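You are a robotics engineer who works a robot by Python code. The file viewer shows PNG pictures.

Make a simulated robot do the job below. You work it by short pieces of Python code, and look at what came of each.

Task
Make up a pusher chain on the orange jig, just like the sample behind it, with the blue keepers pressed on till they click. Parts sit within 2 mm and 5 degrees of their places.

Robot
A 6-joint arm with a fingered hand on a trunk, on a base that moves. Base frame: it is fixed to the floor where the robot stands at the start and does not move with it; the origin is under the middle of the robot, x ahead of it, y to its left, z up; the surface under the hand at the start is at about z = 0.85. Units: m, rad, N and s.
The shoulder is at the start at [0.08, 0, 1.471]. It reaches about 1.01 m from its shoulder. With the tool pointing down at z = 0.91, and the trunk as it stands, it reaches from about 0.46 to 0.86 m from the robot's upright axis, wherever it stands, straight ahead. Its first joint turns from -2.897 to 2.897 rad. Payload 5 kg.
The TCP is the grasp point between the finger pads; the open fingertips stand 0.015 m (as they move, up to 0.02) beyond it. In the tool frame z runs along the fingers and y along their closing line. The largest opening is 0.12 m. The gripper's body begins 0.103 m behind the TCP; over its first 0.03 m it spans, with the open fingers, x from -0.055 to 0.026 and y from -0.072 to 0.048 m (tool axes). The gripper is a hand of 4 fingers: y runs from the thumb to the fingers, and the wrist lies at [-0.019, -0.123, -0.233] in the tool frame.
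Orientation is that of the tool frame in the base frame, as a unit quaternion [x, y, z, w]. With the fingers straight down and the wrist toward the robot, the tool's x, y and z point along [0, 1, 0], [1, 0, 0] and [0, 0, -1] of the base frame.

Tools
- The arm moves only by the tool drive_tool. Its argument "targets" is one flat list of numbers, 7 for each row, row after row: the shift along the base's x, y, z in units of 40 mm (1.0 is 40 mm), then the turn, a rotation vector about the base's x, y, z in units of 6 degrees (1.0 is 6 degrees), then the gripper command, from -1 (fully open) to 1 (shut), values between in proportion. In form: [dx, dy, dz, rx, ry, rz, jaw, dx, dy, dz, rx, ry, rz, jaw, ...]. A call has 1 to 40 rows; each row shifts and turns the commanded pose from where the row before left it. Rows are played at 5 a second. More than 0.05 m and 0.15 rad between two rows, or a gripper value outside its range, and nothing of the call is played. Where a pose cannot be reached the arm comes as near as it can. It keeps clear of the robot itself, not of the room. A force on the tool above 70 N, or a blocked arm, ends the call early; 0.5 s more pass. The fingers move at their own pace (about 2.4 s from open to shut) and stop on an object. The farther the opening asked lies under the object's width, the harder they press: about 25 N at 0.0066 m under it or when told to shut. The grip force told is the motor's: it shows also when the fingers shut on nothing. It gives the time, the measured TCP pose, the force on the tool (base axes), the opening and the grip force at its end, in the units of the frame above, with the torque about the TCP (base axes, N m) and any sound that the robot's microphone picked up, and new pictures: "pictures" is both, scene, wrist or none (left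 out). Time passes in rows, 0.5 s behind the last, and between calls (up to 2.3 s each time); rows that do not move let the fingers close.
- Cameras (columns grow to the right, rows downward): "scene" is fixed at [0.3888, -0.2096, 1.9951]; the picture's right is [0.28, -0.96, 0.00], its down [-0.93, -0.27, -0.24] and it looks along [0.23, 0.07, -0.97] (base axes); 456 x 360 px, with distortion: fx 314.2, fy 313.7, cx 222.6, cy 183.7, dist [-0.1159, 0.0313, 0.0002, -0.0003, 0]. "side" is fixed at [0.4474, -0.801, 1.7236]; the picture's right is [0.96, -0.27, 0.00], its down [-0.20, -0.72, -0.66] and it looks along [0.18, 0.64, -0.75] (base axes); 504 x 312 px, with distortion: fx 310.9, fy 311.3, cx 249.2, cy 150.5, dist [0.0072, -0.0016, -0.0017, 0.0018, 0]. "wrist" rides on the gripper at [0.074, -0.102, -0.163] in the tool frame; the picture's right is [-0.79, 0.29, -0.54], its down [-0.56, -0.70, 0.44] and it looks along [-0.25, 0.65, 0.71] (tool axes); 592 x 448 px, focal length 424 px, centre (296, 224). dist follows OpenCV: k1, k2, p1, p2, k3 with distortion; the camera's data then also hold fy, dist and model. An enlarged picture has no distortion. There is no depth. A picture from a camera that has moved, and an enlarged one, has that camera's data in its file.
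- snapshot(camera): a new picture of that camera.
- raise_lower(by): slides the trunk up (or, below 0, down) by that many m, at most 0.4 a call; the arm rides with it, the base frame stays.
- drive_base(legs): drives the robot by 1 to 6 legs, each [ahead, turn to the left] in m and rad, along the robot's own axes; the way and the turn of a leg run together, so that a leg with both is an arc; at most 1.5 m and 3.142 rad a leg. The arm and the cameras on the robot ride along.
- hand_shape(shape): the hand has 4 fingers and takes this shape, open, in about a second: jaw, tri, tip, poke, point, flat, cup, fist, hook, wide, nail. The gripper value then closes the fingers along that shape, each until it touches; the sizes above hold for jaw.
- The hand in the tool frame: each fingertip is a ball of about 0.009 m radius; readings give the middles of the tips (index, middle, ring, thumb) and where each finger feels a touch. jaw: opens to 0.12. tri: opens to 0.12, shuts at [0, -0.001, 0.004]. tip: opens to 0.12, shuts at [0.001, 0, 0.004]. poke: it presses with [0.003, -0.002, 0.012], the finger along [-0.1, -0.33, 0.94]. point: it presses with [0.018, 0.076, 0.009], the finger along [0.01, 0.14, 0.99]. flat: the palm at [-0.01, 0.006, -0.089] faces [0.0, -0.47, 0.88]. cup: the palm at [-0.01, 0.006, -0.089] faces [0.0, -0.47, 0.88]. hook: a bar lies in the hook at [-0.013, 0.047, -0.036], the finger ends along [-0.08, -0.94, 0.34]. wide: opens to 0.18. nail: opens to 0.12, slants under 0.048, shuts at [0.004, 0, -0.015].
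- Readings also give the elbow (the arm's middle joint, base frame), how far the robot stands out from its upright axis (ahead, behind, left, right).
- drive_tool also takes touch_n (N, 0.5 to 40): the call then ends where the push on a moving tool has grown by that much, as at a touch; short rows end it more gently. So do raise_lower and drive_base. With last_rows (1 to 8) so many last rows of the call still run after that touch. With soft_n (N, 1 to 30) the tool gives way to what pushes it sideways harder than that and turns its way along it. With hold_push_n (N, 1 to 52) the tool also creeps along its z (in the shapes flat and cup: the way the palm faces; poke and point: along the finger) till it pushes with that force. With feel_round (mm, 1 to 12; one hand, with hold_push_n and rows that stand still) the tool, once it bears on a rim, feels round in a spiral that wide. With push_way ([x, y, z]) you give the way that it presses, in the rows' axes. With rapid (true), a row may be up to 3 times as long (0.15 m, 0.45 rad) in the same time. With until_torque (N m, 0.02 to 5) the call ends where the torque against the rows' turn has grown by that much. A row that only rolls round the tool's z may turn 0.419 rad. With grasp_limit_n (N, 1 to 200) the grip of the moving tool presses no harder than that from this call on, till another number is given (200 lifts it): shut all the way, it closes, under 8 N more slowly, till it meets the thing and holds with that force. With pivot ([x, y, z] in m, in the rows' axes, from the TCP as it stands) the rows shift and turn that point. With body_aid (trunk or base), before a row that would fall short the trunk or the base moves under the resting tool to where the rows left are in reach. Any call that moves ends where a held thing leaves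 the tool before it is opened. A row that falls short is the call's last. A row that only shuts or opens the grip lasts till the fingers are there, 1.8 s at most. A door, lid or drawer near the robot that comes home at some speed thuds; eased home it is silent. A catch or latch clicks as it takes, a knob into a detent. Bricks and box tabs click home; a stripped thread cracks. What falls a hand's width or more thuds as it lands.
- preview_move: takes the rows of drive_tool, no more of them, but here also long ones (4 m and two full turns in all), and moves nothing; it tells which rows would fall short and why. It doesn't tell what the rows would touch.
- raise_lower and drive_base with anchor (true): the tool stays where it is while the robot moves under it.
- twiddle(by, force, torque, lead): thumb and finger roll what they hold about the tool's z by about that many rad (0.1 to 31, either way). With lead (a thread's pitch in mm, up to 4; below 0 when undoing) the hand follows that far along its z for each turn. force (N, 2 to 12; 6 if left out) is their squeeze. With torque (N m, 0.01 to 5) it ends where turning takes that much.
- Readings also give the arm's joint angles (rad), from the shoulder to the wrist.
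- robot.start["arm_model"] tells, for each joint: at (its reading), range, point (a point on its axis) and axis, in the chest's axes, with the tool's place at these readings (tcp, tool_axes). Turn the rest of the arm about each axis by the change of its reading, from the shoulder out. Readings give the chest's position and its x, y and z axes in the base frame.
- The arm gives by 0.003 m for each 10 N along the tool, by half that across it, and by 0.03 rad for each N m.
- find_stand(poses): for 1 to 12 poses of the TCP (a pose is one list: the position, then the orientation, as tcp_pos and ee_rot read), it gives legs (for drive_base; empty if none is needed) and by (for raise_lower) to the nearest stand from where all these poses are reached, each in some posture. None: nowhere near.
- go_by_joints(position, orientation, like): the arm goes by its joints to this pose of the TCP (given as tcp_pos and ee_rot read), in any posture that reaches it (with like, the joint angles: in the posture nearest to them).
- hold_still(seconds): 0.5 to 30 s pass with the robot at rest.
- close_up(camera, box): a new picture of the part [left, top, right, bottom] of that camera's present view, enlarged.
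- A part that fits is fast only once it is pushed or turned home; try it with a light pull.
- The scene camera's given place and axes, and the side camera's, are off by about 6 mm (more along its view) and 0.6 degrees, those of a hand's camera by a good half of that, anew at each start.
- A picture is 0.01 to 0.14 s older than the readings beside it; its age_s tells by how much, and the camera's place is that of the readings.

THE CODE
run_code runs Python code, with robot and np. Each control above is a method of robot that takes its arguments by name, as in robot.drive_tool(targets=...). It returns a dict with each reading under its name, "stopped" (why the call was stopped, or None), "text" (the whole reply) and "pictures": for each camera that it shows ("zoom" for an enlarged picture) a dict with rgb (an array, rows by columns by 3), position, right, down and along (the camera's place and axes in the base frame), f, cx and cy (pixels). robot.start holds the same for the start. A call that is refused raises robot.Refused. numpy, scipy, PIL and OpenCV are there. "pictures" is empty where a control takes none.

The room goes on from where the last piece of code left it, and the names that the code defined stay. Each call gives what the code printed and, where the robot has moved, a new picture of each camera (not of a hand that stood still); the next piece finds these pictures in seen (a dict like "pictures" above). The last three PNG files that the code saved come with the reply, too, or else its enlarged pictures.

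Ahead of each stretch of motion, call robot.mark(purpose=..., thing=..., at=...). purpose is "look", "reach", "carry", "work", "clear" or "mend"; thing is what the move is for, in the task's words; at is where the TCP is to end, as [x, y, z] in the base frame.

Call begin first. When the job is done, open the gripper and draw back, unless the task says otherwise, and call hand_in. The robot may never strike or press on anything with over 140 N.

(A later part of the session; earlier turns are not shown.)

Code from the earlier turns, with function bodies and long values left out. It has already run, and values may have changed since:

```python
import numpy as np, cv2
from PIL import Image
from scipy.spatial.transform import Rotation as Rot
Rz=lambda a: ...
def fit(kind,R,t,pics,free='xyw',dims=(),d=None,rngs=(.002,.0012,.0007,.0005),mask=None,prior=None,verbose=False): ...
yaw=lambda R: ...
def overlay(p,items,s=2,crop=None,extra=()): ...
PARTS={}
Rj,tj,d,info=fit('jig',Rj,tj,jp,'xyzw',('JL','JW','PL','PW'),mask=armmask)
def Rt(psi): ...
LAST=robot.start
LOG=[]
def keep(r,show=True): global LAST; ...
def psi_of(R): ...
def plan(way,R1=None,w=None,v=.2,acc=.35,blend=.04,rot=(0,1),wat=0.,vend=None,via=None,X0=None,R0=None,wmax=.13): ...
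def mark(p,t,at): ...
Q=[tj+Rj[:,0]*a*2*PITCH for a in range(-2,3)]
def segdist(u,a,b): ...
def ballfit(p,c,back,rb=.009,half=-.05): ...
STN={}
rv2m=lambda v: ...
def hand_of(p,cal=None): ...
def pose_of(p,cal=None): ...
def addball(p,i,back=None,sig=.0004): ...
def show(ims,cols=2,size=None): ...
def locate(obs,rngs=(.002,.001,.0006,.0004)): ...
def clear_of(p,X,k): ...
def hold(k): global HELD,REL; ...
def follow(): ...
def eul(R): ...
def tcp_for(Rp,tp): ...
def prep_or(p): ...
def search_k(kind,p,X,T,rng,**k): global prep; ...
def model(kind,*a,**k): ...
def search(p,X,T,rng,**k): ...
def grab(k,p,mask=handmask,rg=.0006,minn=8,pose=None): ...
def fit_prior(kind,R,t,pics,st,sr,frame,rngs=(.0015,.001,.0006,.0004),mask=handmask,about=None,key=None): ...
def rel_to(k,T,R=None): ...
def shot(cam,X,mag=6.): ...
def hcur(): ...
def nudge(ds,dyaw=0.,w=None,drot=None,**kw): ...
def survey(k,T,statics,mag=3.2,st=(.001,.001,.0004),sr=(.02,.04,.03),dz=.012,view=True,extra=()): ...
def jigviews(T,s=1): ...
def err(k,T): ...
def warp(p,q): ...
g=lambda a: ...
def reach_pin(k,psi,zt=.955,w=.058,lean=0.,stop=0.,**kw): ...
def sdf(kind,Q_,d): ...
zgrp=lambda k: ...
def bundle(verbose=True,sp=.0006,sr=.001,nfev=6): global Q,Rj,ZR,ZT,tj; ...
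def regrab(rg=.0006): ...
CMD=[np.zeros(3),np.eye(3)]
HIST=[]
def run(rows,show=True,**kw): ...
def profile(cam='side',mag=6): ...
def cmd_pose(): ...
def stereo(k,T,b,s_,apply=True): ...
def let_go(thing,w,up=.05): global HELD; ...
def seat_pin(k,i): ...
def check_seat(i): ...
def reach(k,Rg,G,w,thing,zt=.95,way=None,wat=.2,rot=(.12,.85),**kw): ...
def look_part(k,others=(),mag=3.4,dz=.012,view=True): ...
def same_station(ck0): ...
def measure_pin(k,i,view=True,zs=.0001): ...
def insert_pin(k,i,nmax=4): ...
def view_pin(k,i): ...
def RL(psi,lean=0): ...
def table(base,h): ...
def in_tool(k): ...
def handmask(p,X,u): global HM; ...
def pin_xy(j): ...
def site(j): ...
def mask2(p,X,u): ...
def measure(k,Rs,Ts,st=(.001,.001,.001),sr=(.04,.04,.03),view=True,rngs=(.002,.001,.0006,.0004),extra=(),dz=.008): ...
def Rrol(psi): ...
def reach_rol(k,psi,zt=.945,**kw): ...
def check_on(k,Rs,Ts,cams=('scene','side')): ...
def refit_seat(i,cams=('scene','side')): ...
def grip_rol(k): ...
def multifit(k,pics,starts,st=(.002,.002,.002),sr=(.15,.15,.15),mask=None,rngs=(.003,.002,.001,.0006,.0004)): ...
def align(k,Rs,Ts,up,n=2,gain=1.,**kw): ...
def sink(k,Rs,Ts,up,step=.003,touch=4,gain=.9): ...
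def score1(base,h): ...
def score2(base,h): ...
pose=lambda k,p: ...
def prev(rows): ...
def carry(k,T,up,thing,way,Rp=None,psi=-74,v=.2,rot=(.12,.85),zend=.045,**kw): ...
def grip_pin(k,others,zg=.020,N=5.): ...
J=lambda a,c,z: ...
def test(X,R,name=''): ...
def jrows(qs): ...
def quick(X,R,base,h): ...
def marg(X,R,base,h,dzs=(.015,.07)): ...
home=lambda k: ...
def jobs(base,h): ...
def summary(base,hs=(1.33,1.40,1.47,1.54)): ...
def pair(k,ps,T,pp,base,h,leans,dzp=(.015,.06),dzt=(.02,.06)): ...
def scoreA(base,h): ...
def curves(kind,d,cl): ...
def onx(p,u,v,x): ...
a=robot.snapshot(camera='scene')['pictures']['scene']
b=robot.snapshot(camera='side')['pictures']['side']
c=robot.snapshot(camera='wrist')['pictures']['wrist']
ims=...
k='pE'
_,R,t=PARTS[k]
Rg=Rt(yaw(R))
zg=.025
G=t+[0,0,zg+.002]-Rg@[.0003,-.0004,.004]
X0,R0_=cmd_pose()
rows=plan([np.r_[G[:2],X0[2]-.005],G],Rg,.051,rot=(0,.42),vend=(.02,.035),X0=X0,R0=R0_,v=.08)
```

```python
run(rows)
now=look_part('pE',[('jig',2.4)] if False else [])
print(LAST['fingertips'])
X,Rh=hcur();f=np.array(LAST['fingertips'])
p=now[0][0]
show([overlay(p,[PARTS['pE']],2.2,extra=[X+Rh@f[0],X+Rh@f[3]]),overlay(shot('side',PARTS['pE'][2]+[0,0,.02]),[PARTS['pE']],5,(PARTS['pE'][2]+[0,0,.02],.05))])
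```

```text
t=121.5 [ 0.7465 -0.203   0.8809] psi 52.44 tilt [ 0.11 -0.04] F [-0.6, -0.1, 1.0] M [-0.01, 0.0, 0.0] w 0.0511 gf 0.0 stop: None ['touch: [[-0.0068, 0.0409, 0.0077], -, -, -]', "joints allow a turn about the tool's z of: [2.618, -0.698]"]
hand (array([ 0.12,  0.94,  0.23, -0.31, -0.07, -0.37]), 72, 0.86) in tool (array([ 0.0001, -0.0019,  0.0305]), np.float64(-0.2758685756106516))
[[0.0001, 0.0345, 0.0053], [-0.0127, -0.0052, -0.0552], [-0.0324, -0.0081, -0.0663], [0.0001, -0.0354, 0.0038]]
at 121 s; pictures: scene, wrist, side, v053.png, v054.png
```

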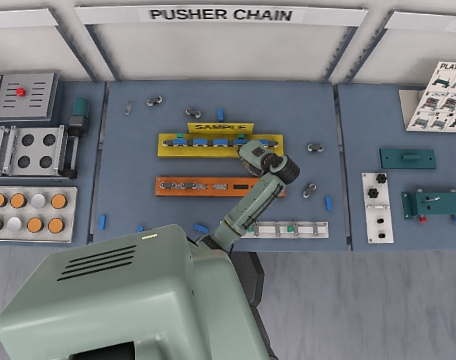

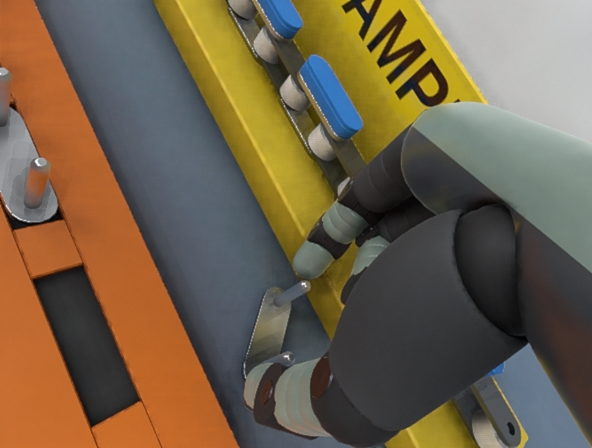

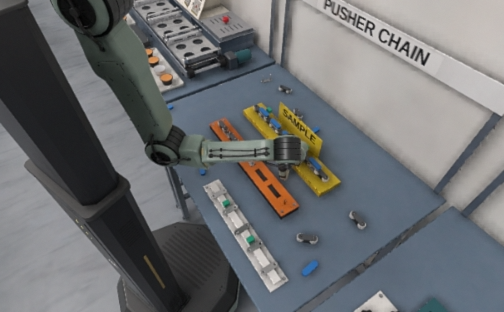

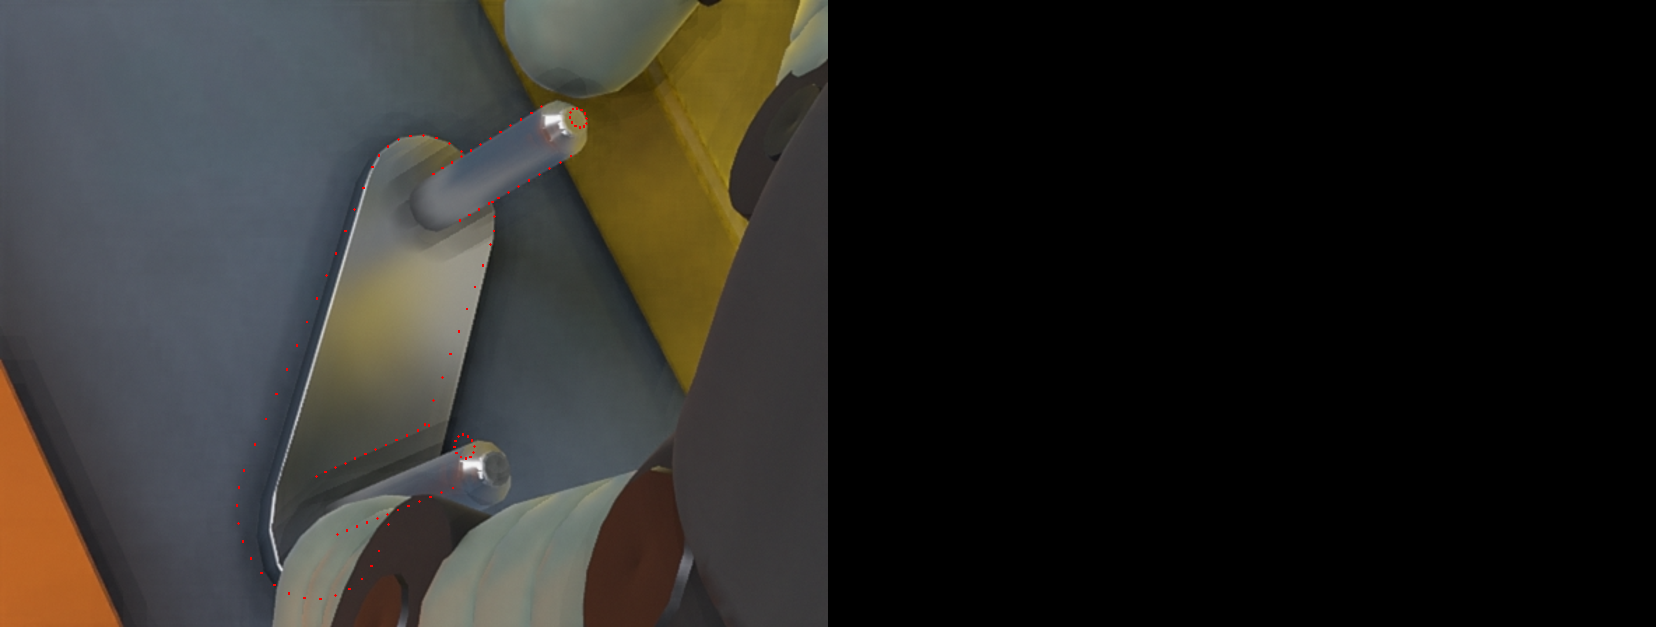

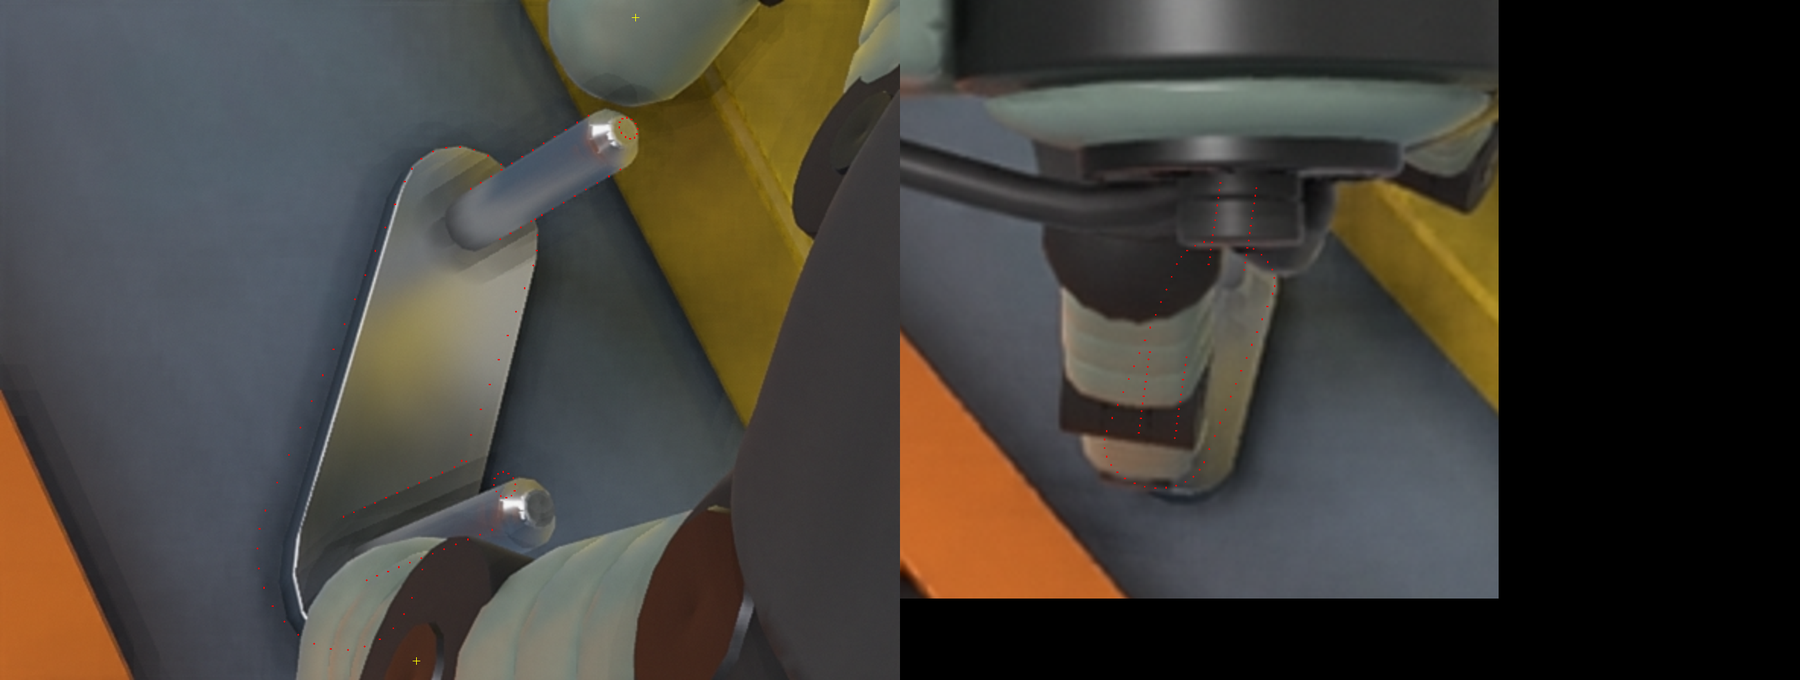

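```python
old=[a.copy() for a in PARTS['pE'][1:]]
p=shot('wrist',PARTS['pE'][2]+[0,0,.012],3.4)
ps=[(shot('wrist',Q[3]+[0,0,.003],2.6),'jig'),(shot('wrist',Q[2]-Rj[:,0]*-.012+[0,0,.012],4),'sA')]
STN[LAST['clock']]=np.zeros(6);print(locate(ps,(.003,.0015,.0008,.0005)))
best=[]
for dy in (0,3,6):
    R0_=Rz(np.radians(dy))@old[0];piv=old[1]+old[0]@[.019,0,0];t0=piv-R0_@[.019,0,0]
    R,t,d,info=fit('pin',R0_,t0,[p],'xyw',rngs=(.002,.0012,.0007,.0005),mask=handmask);print(dy,info,np.round(t,4),yaw(R));best.append((info['inl']*np.sum(info['n']),R,t))
_,R,t=max(best,key=lambda a:a[0]);PARTS['pE'][1:]=R,t;print(in_tool('pE'),(t-old[1])*1e3)
show([overlay(p,[PARTS['pE']],1.5),overlay(ps[0][0],[PARTS['jig']],1.5)])
```

```text
,  True,  True,  True,  True,  True,  True,  True,  True,  True,  True,  True,  True,  True,  True,  True,
        True,  True]), array([[197.372 , 355.1776],
       [202.4744, 335.4266],
       [208.4092, 316.2884],
       [214.1828, 297.4646],
       [219.6698, 278.9094],
       [225.1335, 260.6904],
       [228.1763, 242.102 ],
       [233.4071, 224.4754],
       [238.5909, 207.153 ],
       [243.6214, 190.096 ],
       [248.5583, 173.314 ],
       [253.4128, 156.8032],
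       [258.1824, 140.5555],
       [263.2582, 124.6778],
       [353.1802, 160.0842],
       [353.371 , 149.5223],
       [325.1161, 105.0343],
       [316.1145, 100.328 ],
       [306.8355,  97.1613],
       [297.405 ,  97.0011],
       [288.3113,  98.1692],
       [280.3062, 102.4212],
       [272.8527, 107.7925],
       [267.6616, 115.7435],
       [298.2254, 399.8156],
       [314.9006, 323.5553],
       [319.7646, 305.4908],
       [324.1517, 287.6279],
       [328.5098, 270.0668],
       [332.7264, 252.773 ],
       [336.9441, 235.7736],
       [341.0137, 219.0256],
       [345.0147, 202.5413],
       [349.01  , 186.3294],
       [352.8337, 170.3433],
       [291.1493, 410.1978],
       [286.6943, 421.0302],
       [278.8054, 429.2297],
       [269.9193, 435.9796],
       [259.5511, 440.0017],
       [248.5084, 438.0313],
       [237.3884, 438.1185],
       [226.1899, 434.4858],
       [216.4723, 426.9681],
       [208.9477, 416.8078],
       [199.8014, 407.0098],
       [198.0962, 393.4544],
       [195.0814, 380.6728],
       [196.0134, 367.7452],
       [328.0956, 157.2535],
       [335.0515, 153.7567],
       [341.9528, 149.9681],
       [348.7418, 145.7835],
       [355.8808, 141.999 ],
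       [362.9497, 137.884 ],
       [370.1317, 133.751 ],
       [377.4158, 129.5769],
       [384.8349, 125.4145],
       [392.3245, 121.1474],
       [399.9324, 116.8538],
       [407.6757, 112.5588],
       [309.4982, 125.0142],
       [315.9909, 120.7821],
       [322.6227, 116.5877],
       [329.39  , 112.4216],
       [336.2805, 108.2605],
       [343.1937, 103.9385],
       [350.2065,  99.5757],
       [357.3481,  95.2154],
       [364.4939,  90.6525],
       [371.8305,  86.1836],
       [379.1968,  81.5449],
       [386.7231,  76.942 ],
       [264.4367, 392.3395],
       [272.1895, 391.4338],
       [278.7795, 387.1495],
       [286.8028, 386.3423],
       [294.4975, 384.3478],
       [301.055 , 379.0222],
       [309.4404, 378.1956],
       [316.5795, 373.7348],
       [324.6368, 371.3535],
       [331.9848, 366.7418],
       [340.4305, 364.6686],
       [349.1437, 362.9306],
       [251.1194, 353.1005],
       [258.015 , 350.0831],
       [265.044 , 347.1073],
       [272.1505, 344.0359],
       [279.3344, 340.863 ],
       [286.6563, 337.7245],
       [294.1152, 334.6119],
       [301.6897, 331.4682],
       [309.3785, 328.2839],
       [317.0632, 324.7739],
       [324.9827, 321.4924],
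       [333.0167, 318.149 ],
       [414.4002,  78.4306],
       [410.897 ,  76.2831],
       [407.5639,  78.3956],
       [408.6467,  82.3013],
       [408.9686,  84.914 ],
       [408.2995,  89.0993],
       [411.2761,  91.4868],
       [414.6019,  93.9453],
       [419.4665,  93.5309],
       [419.7329,  88.5825],
       [418.9573,  84.7111],
       [417.0776,  81.2312],
       [360.5966, 323.7222],
       [355.7471, 323.1131],
       [355.6568, 329.3251],
       [352.0588, 330.4859],
       [350.0715, 334.9053],
       [352.404 , 339.1866],
       [357.7695, 338.0188],
       [359.6314, 340.8312],
       [363.6966, 340.8688],
       [365.0321, 336.72  ],
       [364.1148, 332.4197],
       [362.7524, 328.3244]]), array([[ 0.9603,  0.2791],
       [ 0.9603,  0.2791],
       [ 0.9603,  0.2791],
       [ 0.9603,  0.2791],
       [ 0.9603,  0.2791],
       [ 0.9603,  0.2791],
       [ 0.9603,  0.2791],
       [ 0.9603,  0.2791],
       [ 0.9603,  0.2791],
       [ 0.9603,  0.2791],
       [ 0.9603,  0.2791],
       [ 0.9603,  0.2791],
       [ 0.9603,  0.2791],
       [ 0.9603,  0.2791],
       [ 0.9992,  0.0396],
       [ 0.9899, -0.1415],
       [ 0.5493, -0.8356],
       [ 0.379 , -0.9254],
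       [ 0.1765, -0.9843],
       [-0.0539, -0.9985],
       [-0.2984, -0.9545],
       [-0.5325, -0.8464],
       [-0.7299, -0.6836],
       [-0.8734, -0.4869],
       [ 0.9721,  0.2346],
       [ 0.9721,  0.2346],
       [ 0.9721,  0.2346],
       [ 0.9721,  0.2346],
       [ 0.9721,  0.2346],
       [ 0.9721,  0.2346],
       [ 0.9721,  0.2346],
       [ 0.9721,  0.2346],
       [ 0.9721,  0.2346],
       [ 0.9721,  0.2346],
       [ 0.9721,  0.2346],
       [-0.9093, -0.4161],
       [-0.8039, -0.5948],
       [-0.6507, -0.7594],
       [-0.4499, -0.8931],
       [-0.2124, -0.9772],
       [ 0.0405, -0.9992],
       [ 0.2833, -0.959 ],
       [ 0.4964, -0.8681],
       [ 0.6705, -0.7419],
       [ 0.8047, -0.5937],
       [ 0.9016, -0.4325],
       [ 0.9648, -0.2628],
       [ 0.9962, -0.0869],
       [ 0.9955,  0.0942],
       [ 0.5006,  0.8657],
       [ 0.5006,  0.8657],
       [ 0.5006,  0.8657],
       [ 0.5006,  0.8657],
       [ 0.5006,  0.8657],
       [ 0.5006,  0.8657],
       [ 0.5006,  0.8657],
       [ 0.5006,  0.8657],
       [ 0.5006,  0.8657],
       [ 0.5006,  0.8657],
       [ 0.5006,  0.8657],
       [ 0.5006,  0.8657],
       [ 0.5273,  0.8497],
       [ 0.5273,  0.8497],
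       [ 0.5273,  0.8497],
       [ 0.5273,  0.8497],
       [ 0.5273,  0.8497],
       [ 0.5273,  0.8497],
       [ 0.5273,  0.8497],
       [ 0.5273,  0.8497],
       [ 0.5273,  0.8497],
       [ 0.5273,  0.8497],
       [ 0.5273,  0.8497],
       [ 0.5273,  0.8497],
       [ 0.3538,  0.9353],
       [ 0.3538,  0.9353],
       [ 0.3538,  0.9353],
       [ 0.3538,  0.9353],
       [ 0.3538,  0.9353],
       [ 0.3538,  0.9353],
       [ 0.3538,  0.9353],
       [ 0.3538,  0.9353],
       [ 0.3538,  0.9353],
       [ 0.3538,  0.9353],
       [ 0.3538,  0.9353],
       [ 0.3538,  0.9353],
       [ 0.392 ,  0.92  ],
       [ 0.392 ,  0.92  ],
       [ 0.392 ,  0.92  ],
       [ 0.392 ,  0.92  ],
       [ 0.392 ,  0.92  ],
       [ 0.392 ,  0.92  ],
       [ 0.392 ,  0.92  ],
       [ 0.392 ,  0.92  ],
       [ 0.392 ,  0.92  ],
       [ 0.392 ,  0.92  ],
       [ 0.392 ,  0.92  ],
       [ 0.392 ,  0.92  ],
       [ 0.4821, -0.8761],
       [-0.0472, -0.9989],
       [-0.6681, -0.7441],
       [-0.9758, -0.2186],
       [-0.9698,  0.2438],
       [-0.7999,  0.6001],
       [-0.4795,  0.8775],
       [ 0.0545,  0.9985],
       [ 0.675 ,  0.7378],
       [ 0.9772,  0.2123],
       [ 0.9691, -0.2468],
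       [ 0.7998, -0.6003],
       [ 0.4286, -0.9035],
       [-0.1681, -0.9858],
       [-0.7275, -0.6861],
       [-0.9758, -0.2186],
       [-0.9765,  0.2157],
       [-0.8025,  0.5966],
       [-0.4251,  0.9051],
       [ 0.1764,  0.9843],
       [ 0.7337,  0.6794],
       [ 0.9772,  0.2123],
       [ 0.9757, -0.219 ],
       [ 0.8023, -0.5969]]), array([ True,  True,  True,  True,  True,  True,  True,  True,  True,  True,  True,  True,  True,  True,  True,  True,  True,  True,  True,  True,  True,
        True,  True,  True, False,  True,  True,  True,  True,  True,  True,  True,  True,  True,  True, False, False, False, False, False, False, False,
       False, False, False, False,  True,  True,  True,  True,  True,  True,  True,  True,  True,  True,  True,  True,  True,  True,  True,  True,  True,
        True,  True,  True,  True,  True,  True,  True,  True,  True,  True, False, False, False, False, False, False, False, False, False, False,  True,
        True,  True,  True,  True,  True,  True,  True,  True,  True,  True,  True,  True,  True,  True,  True,  True, False, False, False, False, False,
        True,  True,  True,  True,  True,  True, False, False, False, False, False, False,  True, False,  True,  True]), np.float64(1.628717393014227))], 'sd': array([0., 0., 0.])} [ 0.7474 -0.2036  0.8505] 58.691893582984086
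(array([-0.0022, -0.0014,  0.0311]), np.float64(6.142693030442871)) [ 2.4251 -0.7221  0.    ]
at 121 s; pictures: v055.png
```

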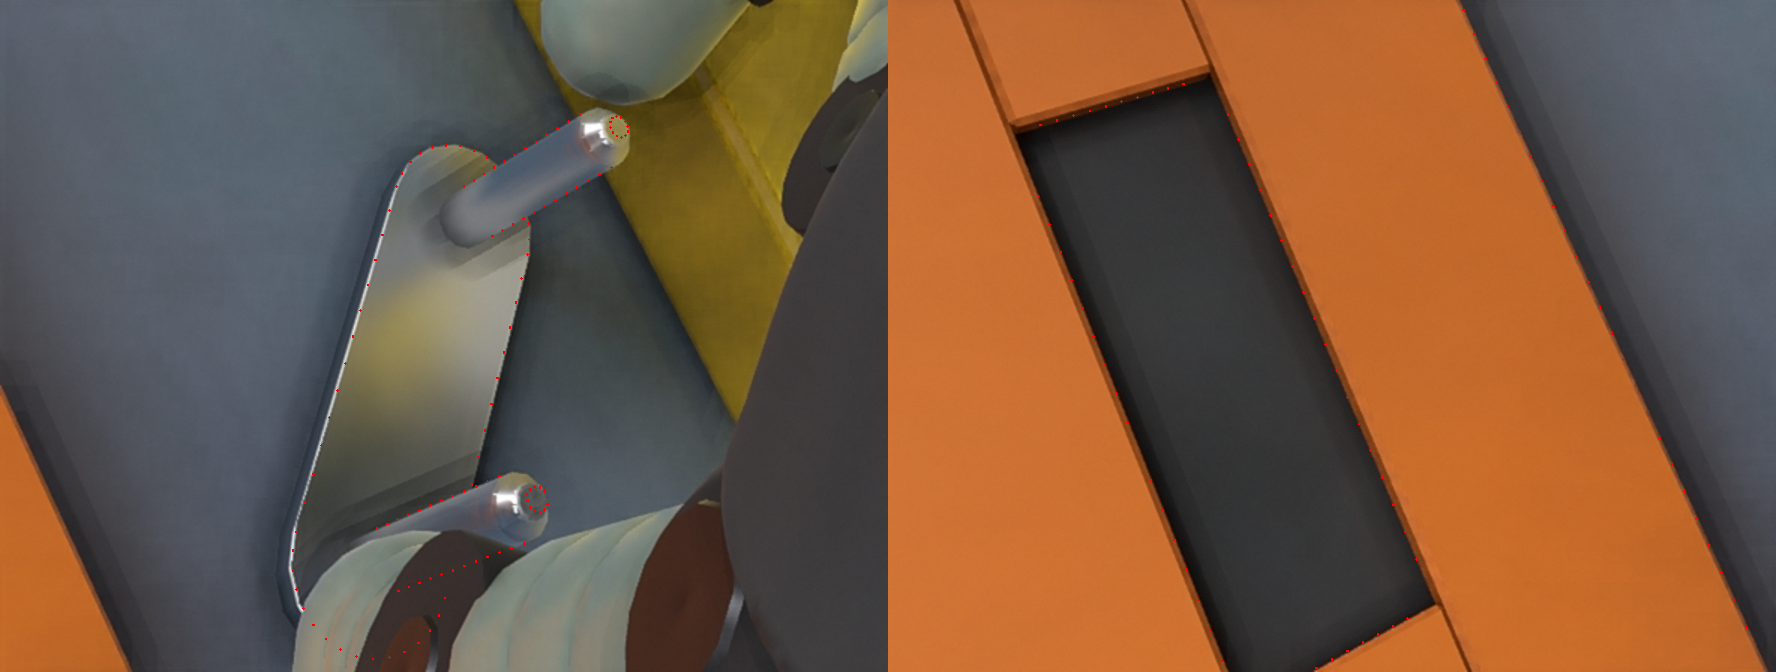

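```python
def refit_flat(k,p,dys=(-4,0,4),free='xyw',mask=None,rngs=(.002,.0012,.0007,.0005)):
    kind,R0_,t0=PARTS[k];best=[]
    for dy in dys:
        for s in ((0,) if dy==0 else (-1,1)):
            R1=Rz(np.radians(dy))@R0_;piv=t0+R0_@[.019*s,0,0]
            R,t,d,info=fit(kind,R1,piv-R1@[.019*s,0,0],p,free,rngs=rngs,mask=mask or handmask);best.append((info['inl']*np.sum(info['n']),R,t))
    sc,R,t=max(best,key=lambda a:a[0]);print('scores',[round(b[0]) for b in best],'moved',np.round((t-t0)*1e3,2),round(yaw(R)-yaw(R0_),2));PARTS[k][1:]=R,t
k='pE';zg=.0245
l,dy=in_tool(k);X,Rh=hcur()
want=np.array([.0002,-.0009,.004])+Rh.T@[0,0,-(zg-.000)]
Rn=Rz(np.radians(dy))@Rh;Xn=PARTS[k][2]-Rn@want;e=Xn-X;print(want,e*1e3,dy)
nudge([e*[.6,.6,0],e*[.4,.4,.5],e*[0,0,.5]],dy)
p=shot('wrist',PARTS[k][2]+[0,0,.012],3.4)
ps=[(shot('wrist',Q[3]+[0,0,.003],2.6),'jig'),(shot('wrist',Q[2]+Rj[:,0]*.012+[0,0,.012],4),'sA'),(p,k)]
print(locate(ps,(.003,.0015,.0008,.0005)));refit_flat(k,[p]);print(in_tool(k),LAST['fingertips'])
X,Rh=hcur();f=np.array(LAST['fingertips'])
show([overlay(p,[PARTS['pE']],2.2,extra=[X+Rh@f[0],X+Rh@f[3]])],1)
```

```text
[ 0.0002 -0.0009  0.0285] [ 1.5727 -1.7563 -2.6165] 6.142693030442871
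t=122.1 [ 0.7476 -0.205   0.88  ] psi 58.42 tilt [ 0.08 -0.14] F [-0.1, -0.2, -0.2] M [0.01, 0.0, 0.02] w 0.0511 gf 0.0 stop: None ["joints allow a turn about the tool's z of: [2.793, -0.524]"]
(array([ 0.81,  1.15,  0.48, -0.82, -0.24, -0.24]), 266, 0.78)
scores [80, 66, 81, 67, 82] moved [0.01 0.01 0.  ] -0.13
(array([ 0.001 , -0.0002,  0.03  ]), np.float64(0.20167218869048753)) [[0.0001, 0.0345, 0.0053], [-0.0127, -0.0052, -0.0552], [-0.0324, -0.0081, -0.0663], [0.0001, -0.0354, 0.0038]]
at 122 s; pictures: scene, wrist, side, v056.png
```

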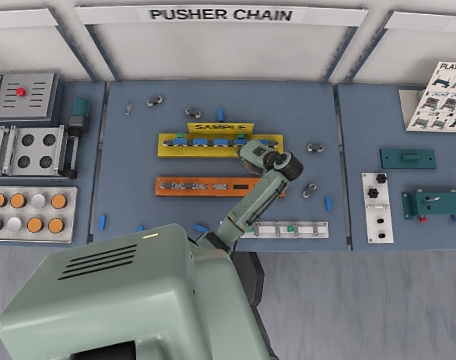

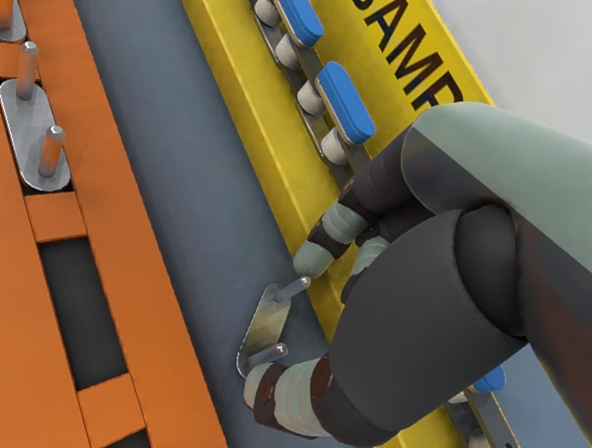

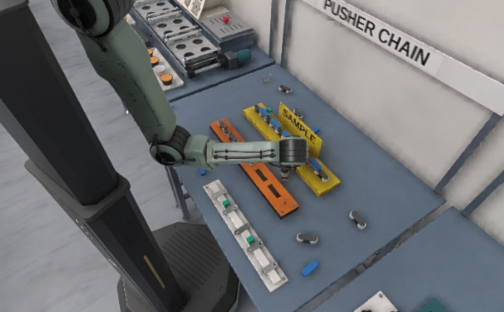

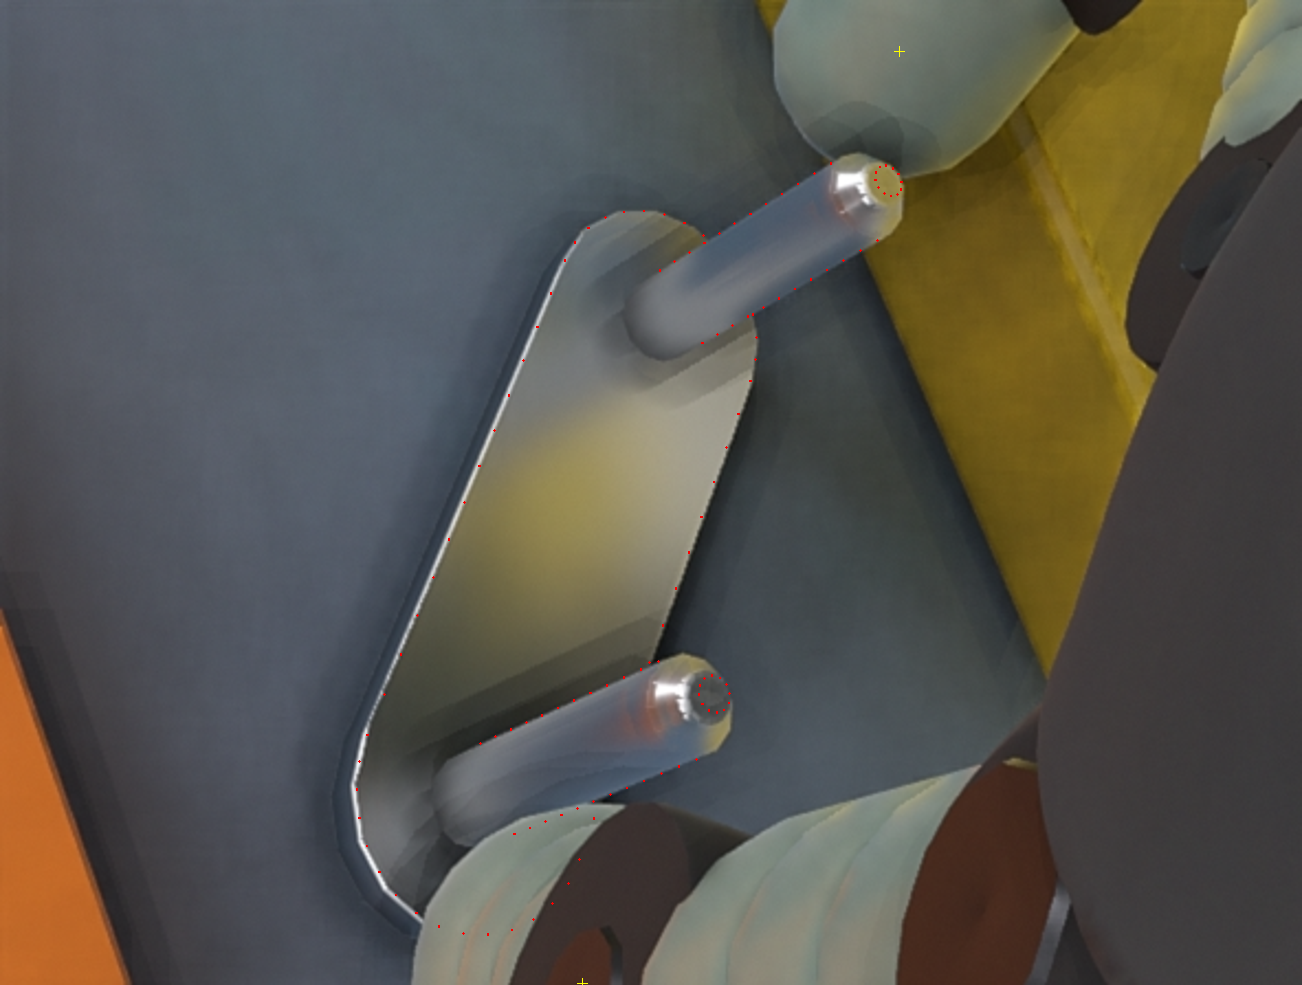

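```python
k='pE'
l,dy=in_tool(k);X,Rh=hcur();e=Rh@(l-[.0002,-.0007,.028]);print(e*1e3)
nudge([e*[1,1,.5],e*[0,0,.5]],0)
def look_pE():
    p=shot('wrist',PARTS[k][2]+[0,0,.012],3.4)
    ps=[(shot('wrist',Q[3]+[0,0,.003],2.6),'jig'),(shot('wrist',Q[2]+Rj[:,0]*.012+[0,0,.012],4),'sA'),(p,k)]
    print(locate(ps,(.003,.0015,.0008,.0005)));refit_flat(k,[p]);print(in_tool(k),LAST['fingertips']);return p
p=look_pE();l,dy=in_tool(k)
if abs(l[0]-.0002)<.0007 and abs(dy)<1:
    ck=LAST['clock'];run([[0,0,0,0,0,0,1]],grasp_limit_n=6.);same_station(ck);print(LAST['fingertips'])
    p=shot('wrist',PARTS[k][2]+[0,0,.012],3.4)
    R,t,info=fit_prior(*PARTS[k],[p],(.001,.001,.0001),(.01,.01,.03),np.eye(3));PARTS[k][1:]=R,t;hold(k);print(info,in_tool(k))
X,Rh=hcur();f=np.array(LAST['fingertips'])
show([overlay(p,[PARTS['pE']],2.2,extra=[X+Rh@f[0],X+Rh@f[3]])],1)
```

```text
[-0.4073  0.8989 -2.0162]
t=122.7 [ 0.7472 -0.2051  0.8792] psi 58.31 tilt [-0.03 -0.11] F [0.1, 0.7, -0.2] M [0.0, -0.01, 0.0] w 0.0511 gf 0.1 stop: None ["joints allow a turn about the tool's z of: [2.793, -0.524]"]
(array([ 0.69,  2.23,  0.06, -0.63, -0.61,  0.21]), 256, 0.83)
scores [77, 68, 77, 64, 50] moved [-0.02 -0.03  0.  ] -0.0
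(array([-0.0005, -0.0011,  0.0285]), np.float64(0.27090338429413663)) [[0.0001, 0.0345, 0.0053], [-0.0127, -0.0052, -0.0552], [-0.0324, -0.0081, -0.0663], [0.0001, -0.0354, 0.0038]]
t=124.0 [ 0.7474 -0.2052  0.8791] psi 58.31 tilt [ 0.08 -0.14] F [-0.9, 0.1, 0.9] M [0.02, -0.05, 0.0] w 0.0393 gf 5.7 stop: None ['mean force: [0.17, 0.17, 0.06]', 'touch: [[0.0, 0.0212, 0.0049], -, -, [-0.0004, -0.022, 0.0029]]', "joints allow a turn about the tool's z of: [2.793, -0.524]"]
[[0.0007, 0.0287, 0.0052], [-0.012, -0.0049, -0.061], [-0.0328, -0.0079, -0.0707], [0.0, -0.03, 0.0027]]
{'dt': array([0.27, 0.72, 0.03]), 'dr': array([ 0.06, -0.52, -0.2 ]), 'n': [89], 'inl': 0.72} (array([-0.0003, -0.0004,  0.0285]), np.float64(0.07600447814000688))
at 124 s; pictures: scene, wrist, side, v057.png
```

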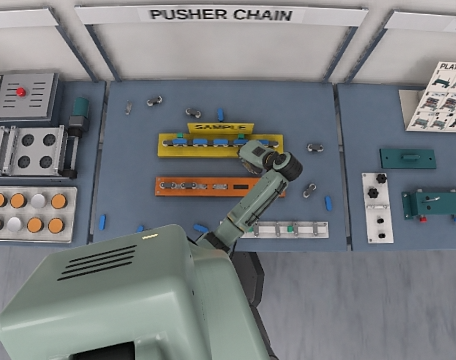

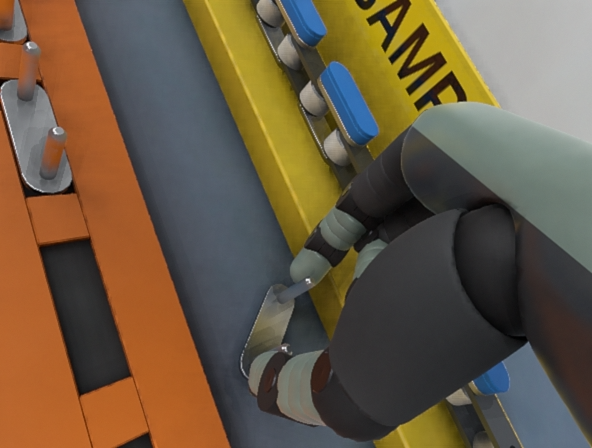

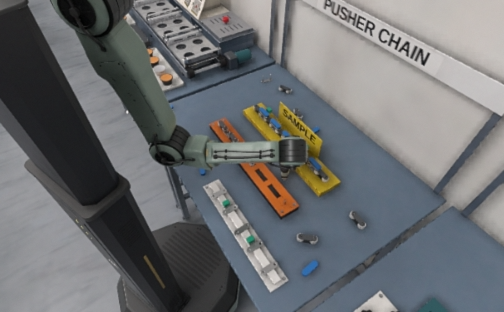

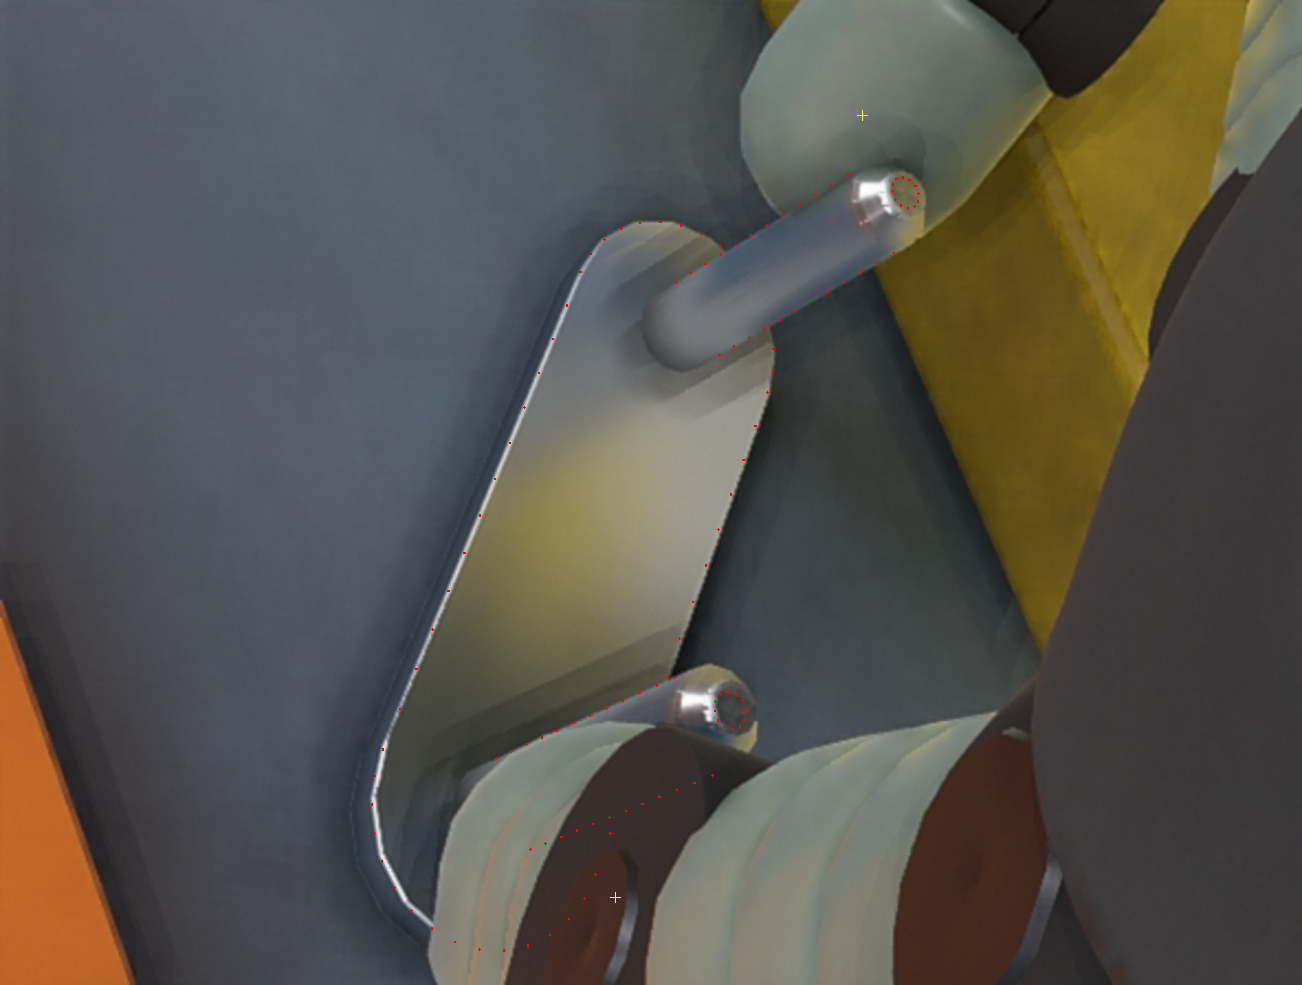

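```python
k='pE'
r=carry(k,Q[3],.004,'pin link',way=lambda a,b:[a+[-.002,0,.031],b+[0,0,.005]],psi=-74,v=.08,rot=(.14,.88),acc=.2,blend=.012)
if not r['stopped']:
    measure_pin(k,3,zs=.0004);print(in_tool(k))
```

```text
22 rows; every row is in reach
t=128.9 [ 0.6563 -0.2     0.9068] psi -73.56 tilt [ 0.36 -0.06] F [0.4, 0.2, -0.5] M [0.0, -0.01, 0.02] w 0.0388 gf 6.0 stop: None ['touch: [[-0.0006, 0.0218, 0.0051], -, -, [0.0001, -0.0212, 0.0032]]', "joints allow a turn about the tool's z of: [0.349, -0.175]"]
hand (array([ 0.71,  0.79, -0.24,  0.16,  0.07,  0.15]), 256, 0.98) part {'dt': array([-0.06, -0.08,  0.53]), 'dr': array([ 0.58, -0.32,  0.18]), 'n': [96], 'inl': 0.84}
pE off mm (along, across, up) [-1.42 -1.64  3.28] yaw -0.10 roll/pitch [-0.44  0.58]
stereo {'dt': array([-0.03,  0.03,  0.09]), 'dr': array([-0.05, -0.02, -0.02]), 'n': [94, 15], 'inl': 0.91} off mm (along, across, up) [-1.37 -1.68  3.18] yaw -0.08 roll/pitch [-0.46  0.53]
(array([-0.0006, -0.0007,  0.0291]), np.float64(-0.09077182751586577))
at 129 s; pictures: scene, wrist, side, v058.png
```

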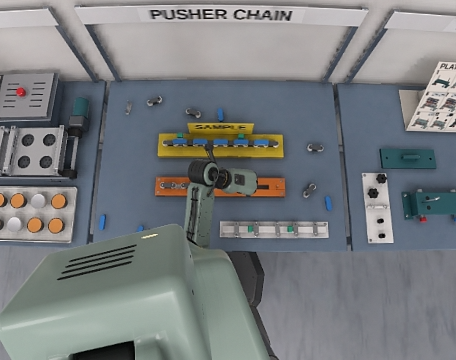

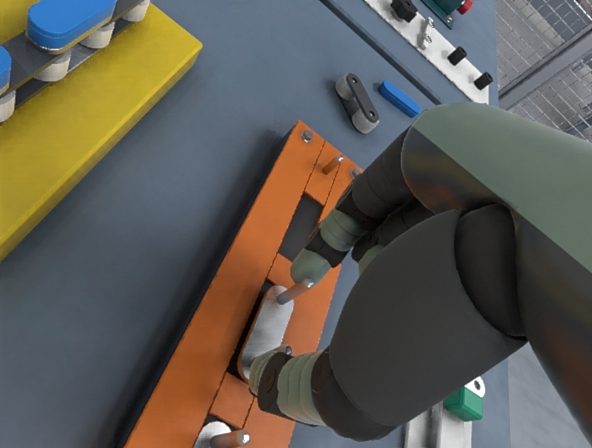

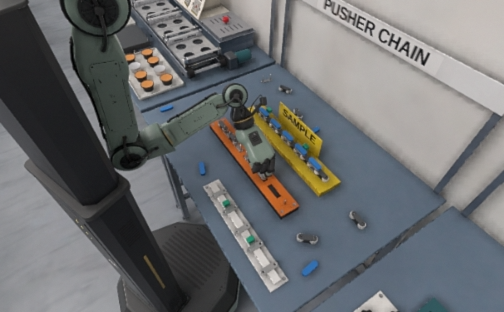

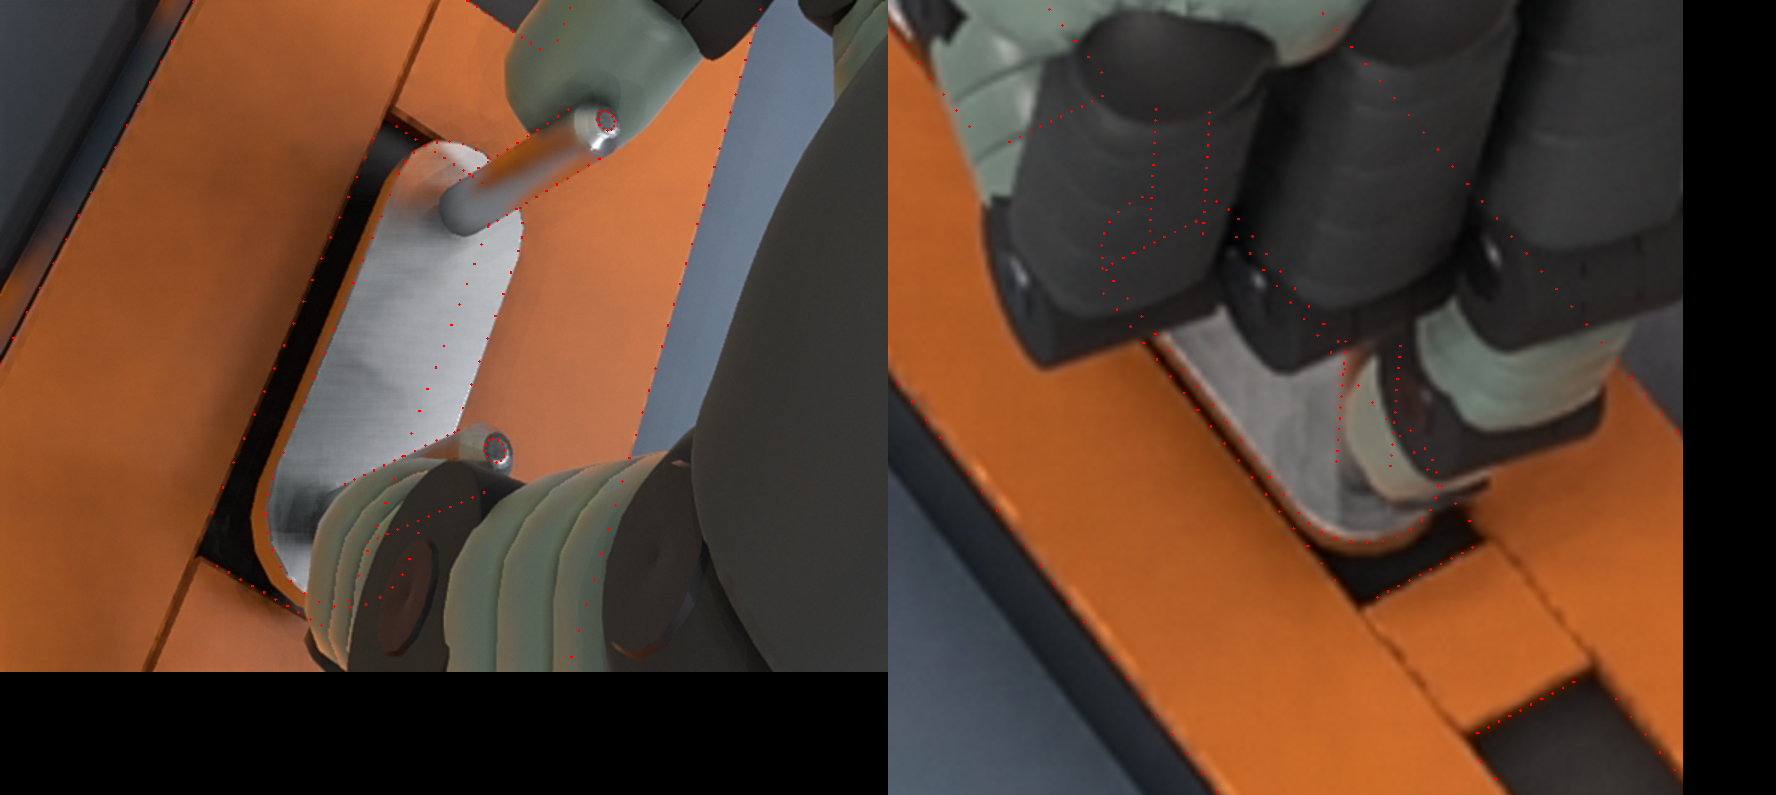

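```python
k='pE'
ok=insert_pin(k,3);print(ok);view_pin(k,3)
```

```text
t=129.6 [ 0.6612 -0.201   0.9038] psi -73.56 tilt [0.45 0.07] F [-0.3, -0.4, -0.8] M [0.01, 0.04, 0.01] w 0.0388 gf 5.3 stop: None ['touch: [[0.0001, 0.0221, 0.0044], -, -, [0.0003, -0.0226, 0.0031]]', "joints allow a turn about the tool's z of: [0.349, -0.175]"]
hand (array([-0.31,  0.82,  0.07, -0.56, -0.27,  0.41]), 182, 0.98) part {'dt': array([ 0.02, -0.04,  0.01]), 'dr': array([-0.1 , -0.07, -0.06]), 'n': [87], 'inl': 0.87}
pE off mm (along, across, up) [0.73 0.88 1.39] yaw 0.00 roll/pitch [-0.59  0.46]
stereo {'dt': array([ 0.18, -0.27, -0.42]), 'dr': array([ 0.03,  0.01, -0.  ]), 'n': [81, 15], 'inl': 0.92} off mm (along, across, up) [0.44 1.06 1.82] yaw 0.01 roll/pitch [-0.57  0.5 ]
t=130.0 [ 0.6599 -0.2009  0.9037] psi -73.67 tilt [ 0.37 -0.18] F [0.1, -0.9, -0.5] M [0.0, 0.01, 0.03] w 0.0388 gf 5.4 stop: None ['touch: [[0.0007, 0.0221, 0.0042], -, -, [0.0005, -0.0219, 0.0026]]', "joints allow a turn about the tool's z of: [0.349, -0.175]"]
hand (array([-0.53,  0.51,  0.2 ,  0.54,  0.51,  2.24]), 197, 0.97) part {'dt': array([-0.03,  0.11,  0.13]), 'dr': array([ 0.01, -0.13,  0.03]), 'n': [85], 'inl': 0.91}
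pE off mm (along, across, up) [ 0.48 -0.08  1.57] yaw -0.02 roll/pitch [-0.6   0.49]
stereo {'dt': array([ 0.05, -0.1 , -0.15]), 'dr': array([-0.  ,  0.04, -0.02]), 'n': [79, 15], 'inl': 0.95} off mm (along, across, up) [ 0.38 -0.01  1.72] yaw 0.00 roll/pitch [-0.57  0.49]
t=130.9 [ 0.6604 -0.1997  0.9017] psi -73.67 tilt [ 0.37 -0.18] F [-0.3, 0.1, 0.1] M [0.0, -0.01, 0.02] w 0.0388 gf 6.6 stop: None ['touch: [[-0.0009, 0.0225, 0.0048], -, -, [0.0003, -0.023, 0.0033]]', "joints allow a turn about the tool's z of: [0.349, -0.175]"]
hand (array([-0.53,  0.11, -0.04,  0.19, -0.03,  1.92]), 171, 0.96) part {'dt': array([-0.15,  0.12,  0.07]), 'dr': array([-0.2 ,  0.28,  0.18]), 'n': [88], 'inl': 0.83}
pE off mm (along, across, up) [-0.    1.13 -0.05] yaw -0.19 roll/pitch [-0.28  0.28]
stereo {'dt': array([-0.23,  0.27,  0.56]), 'dr': array([-0.13,  0.  , -0.08]), 'n': [86, 15], 'inl': 0.88} off mm (along, across, up) [ 0.33  0.9  -0.61] yaw -0.11 roll/pitch [-0.27  0.15]
False
at 131 s; pictures: scene, wrist, side, v059.png
```

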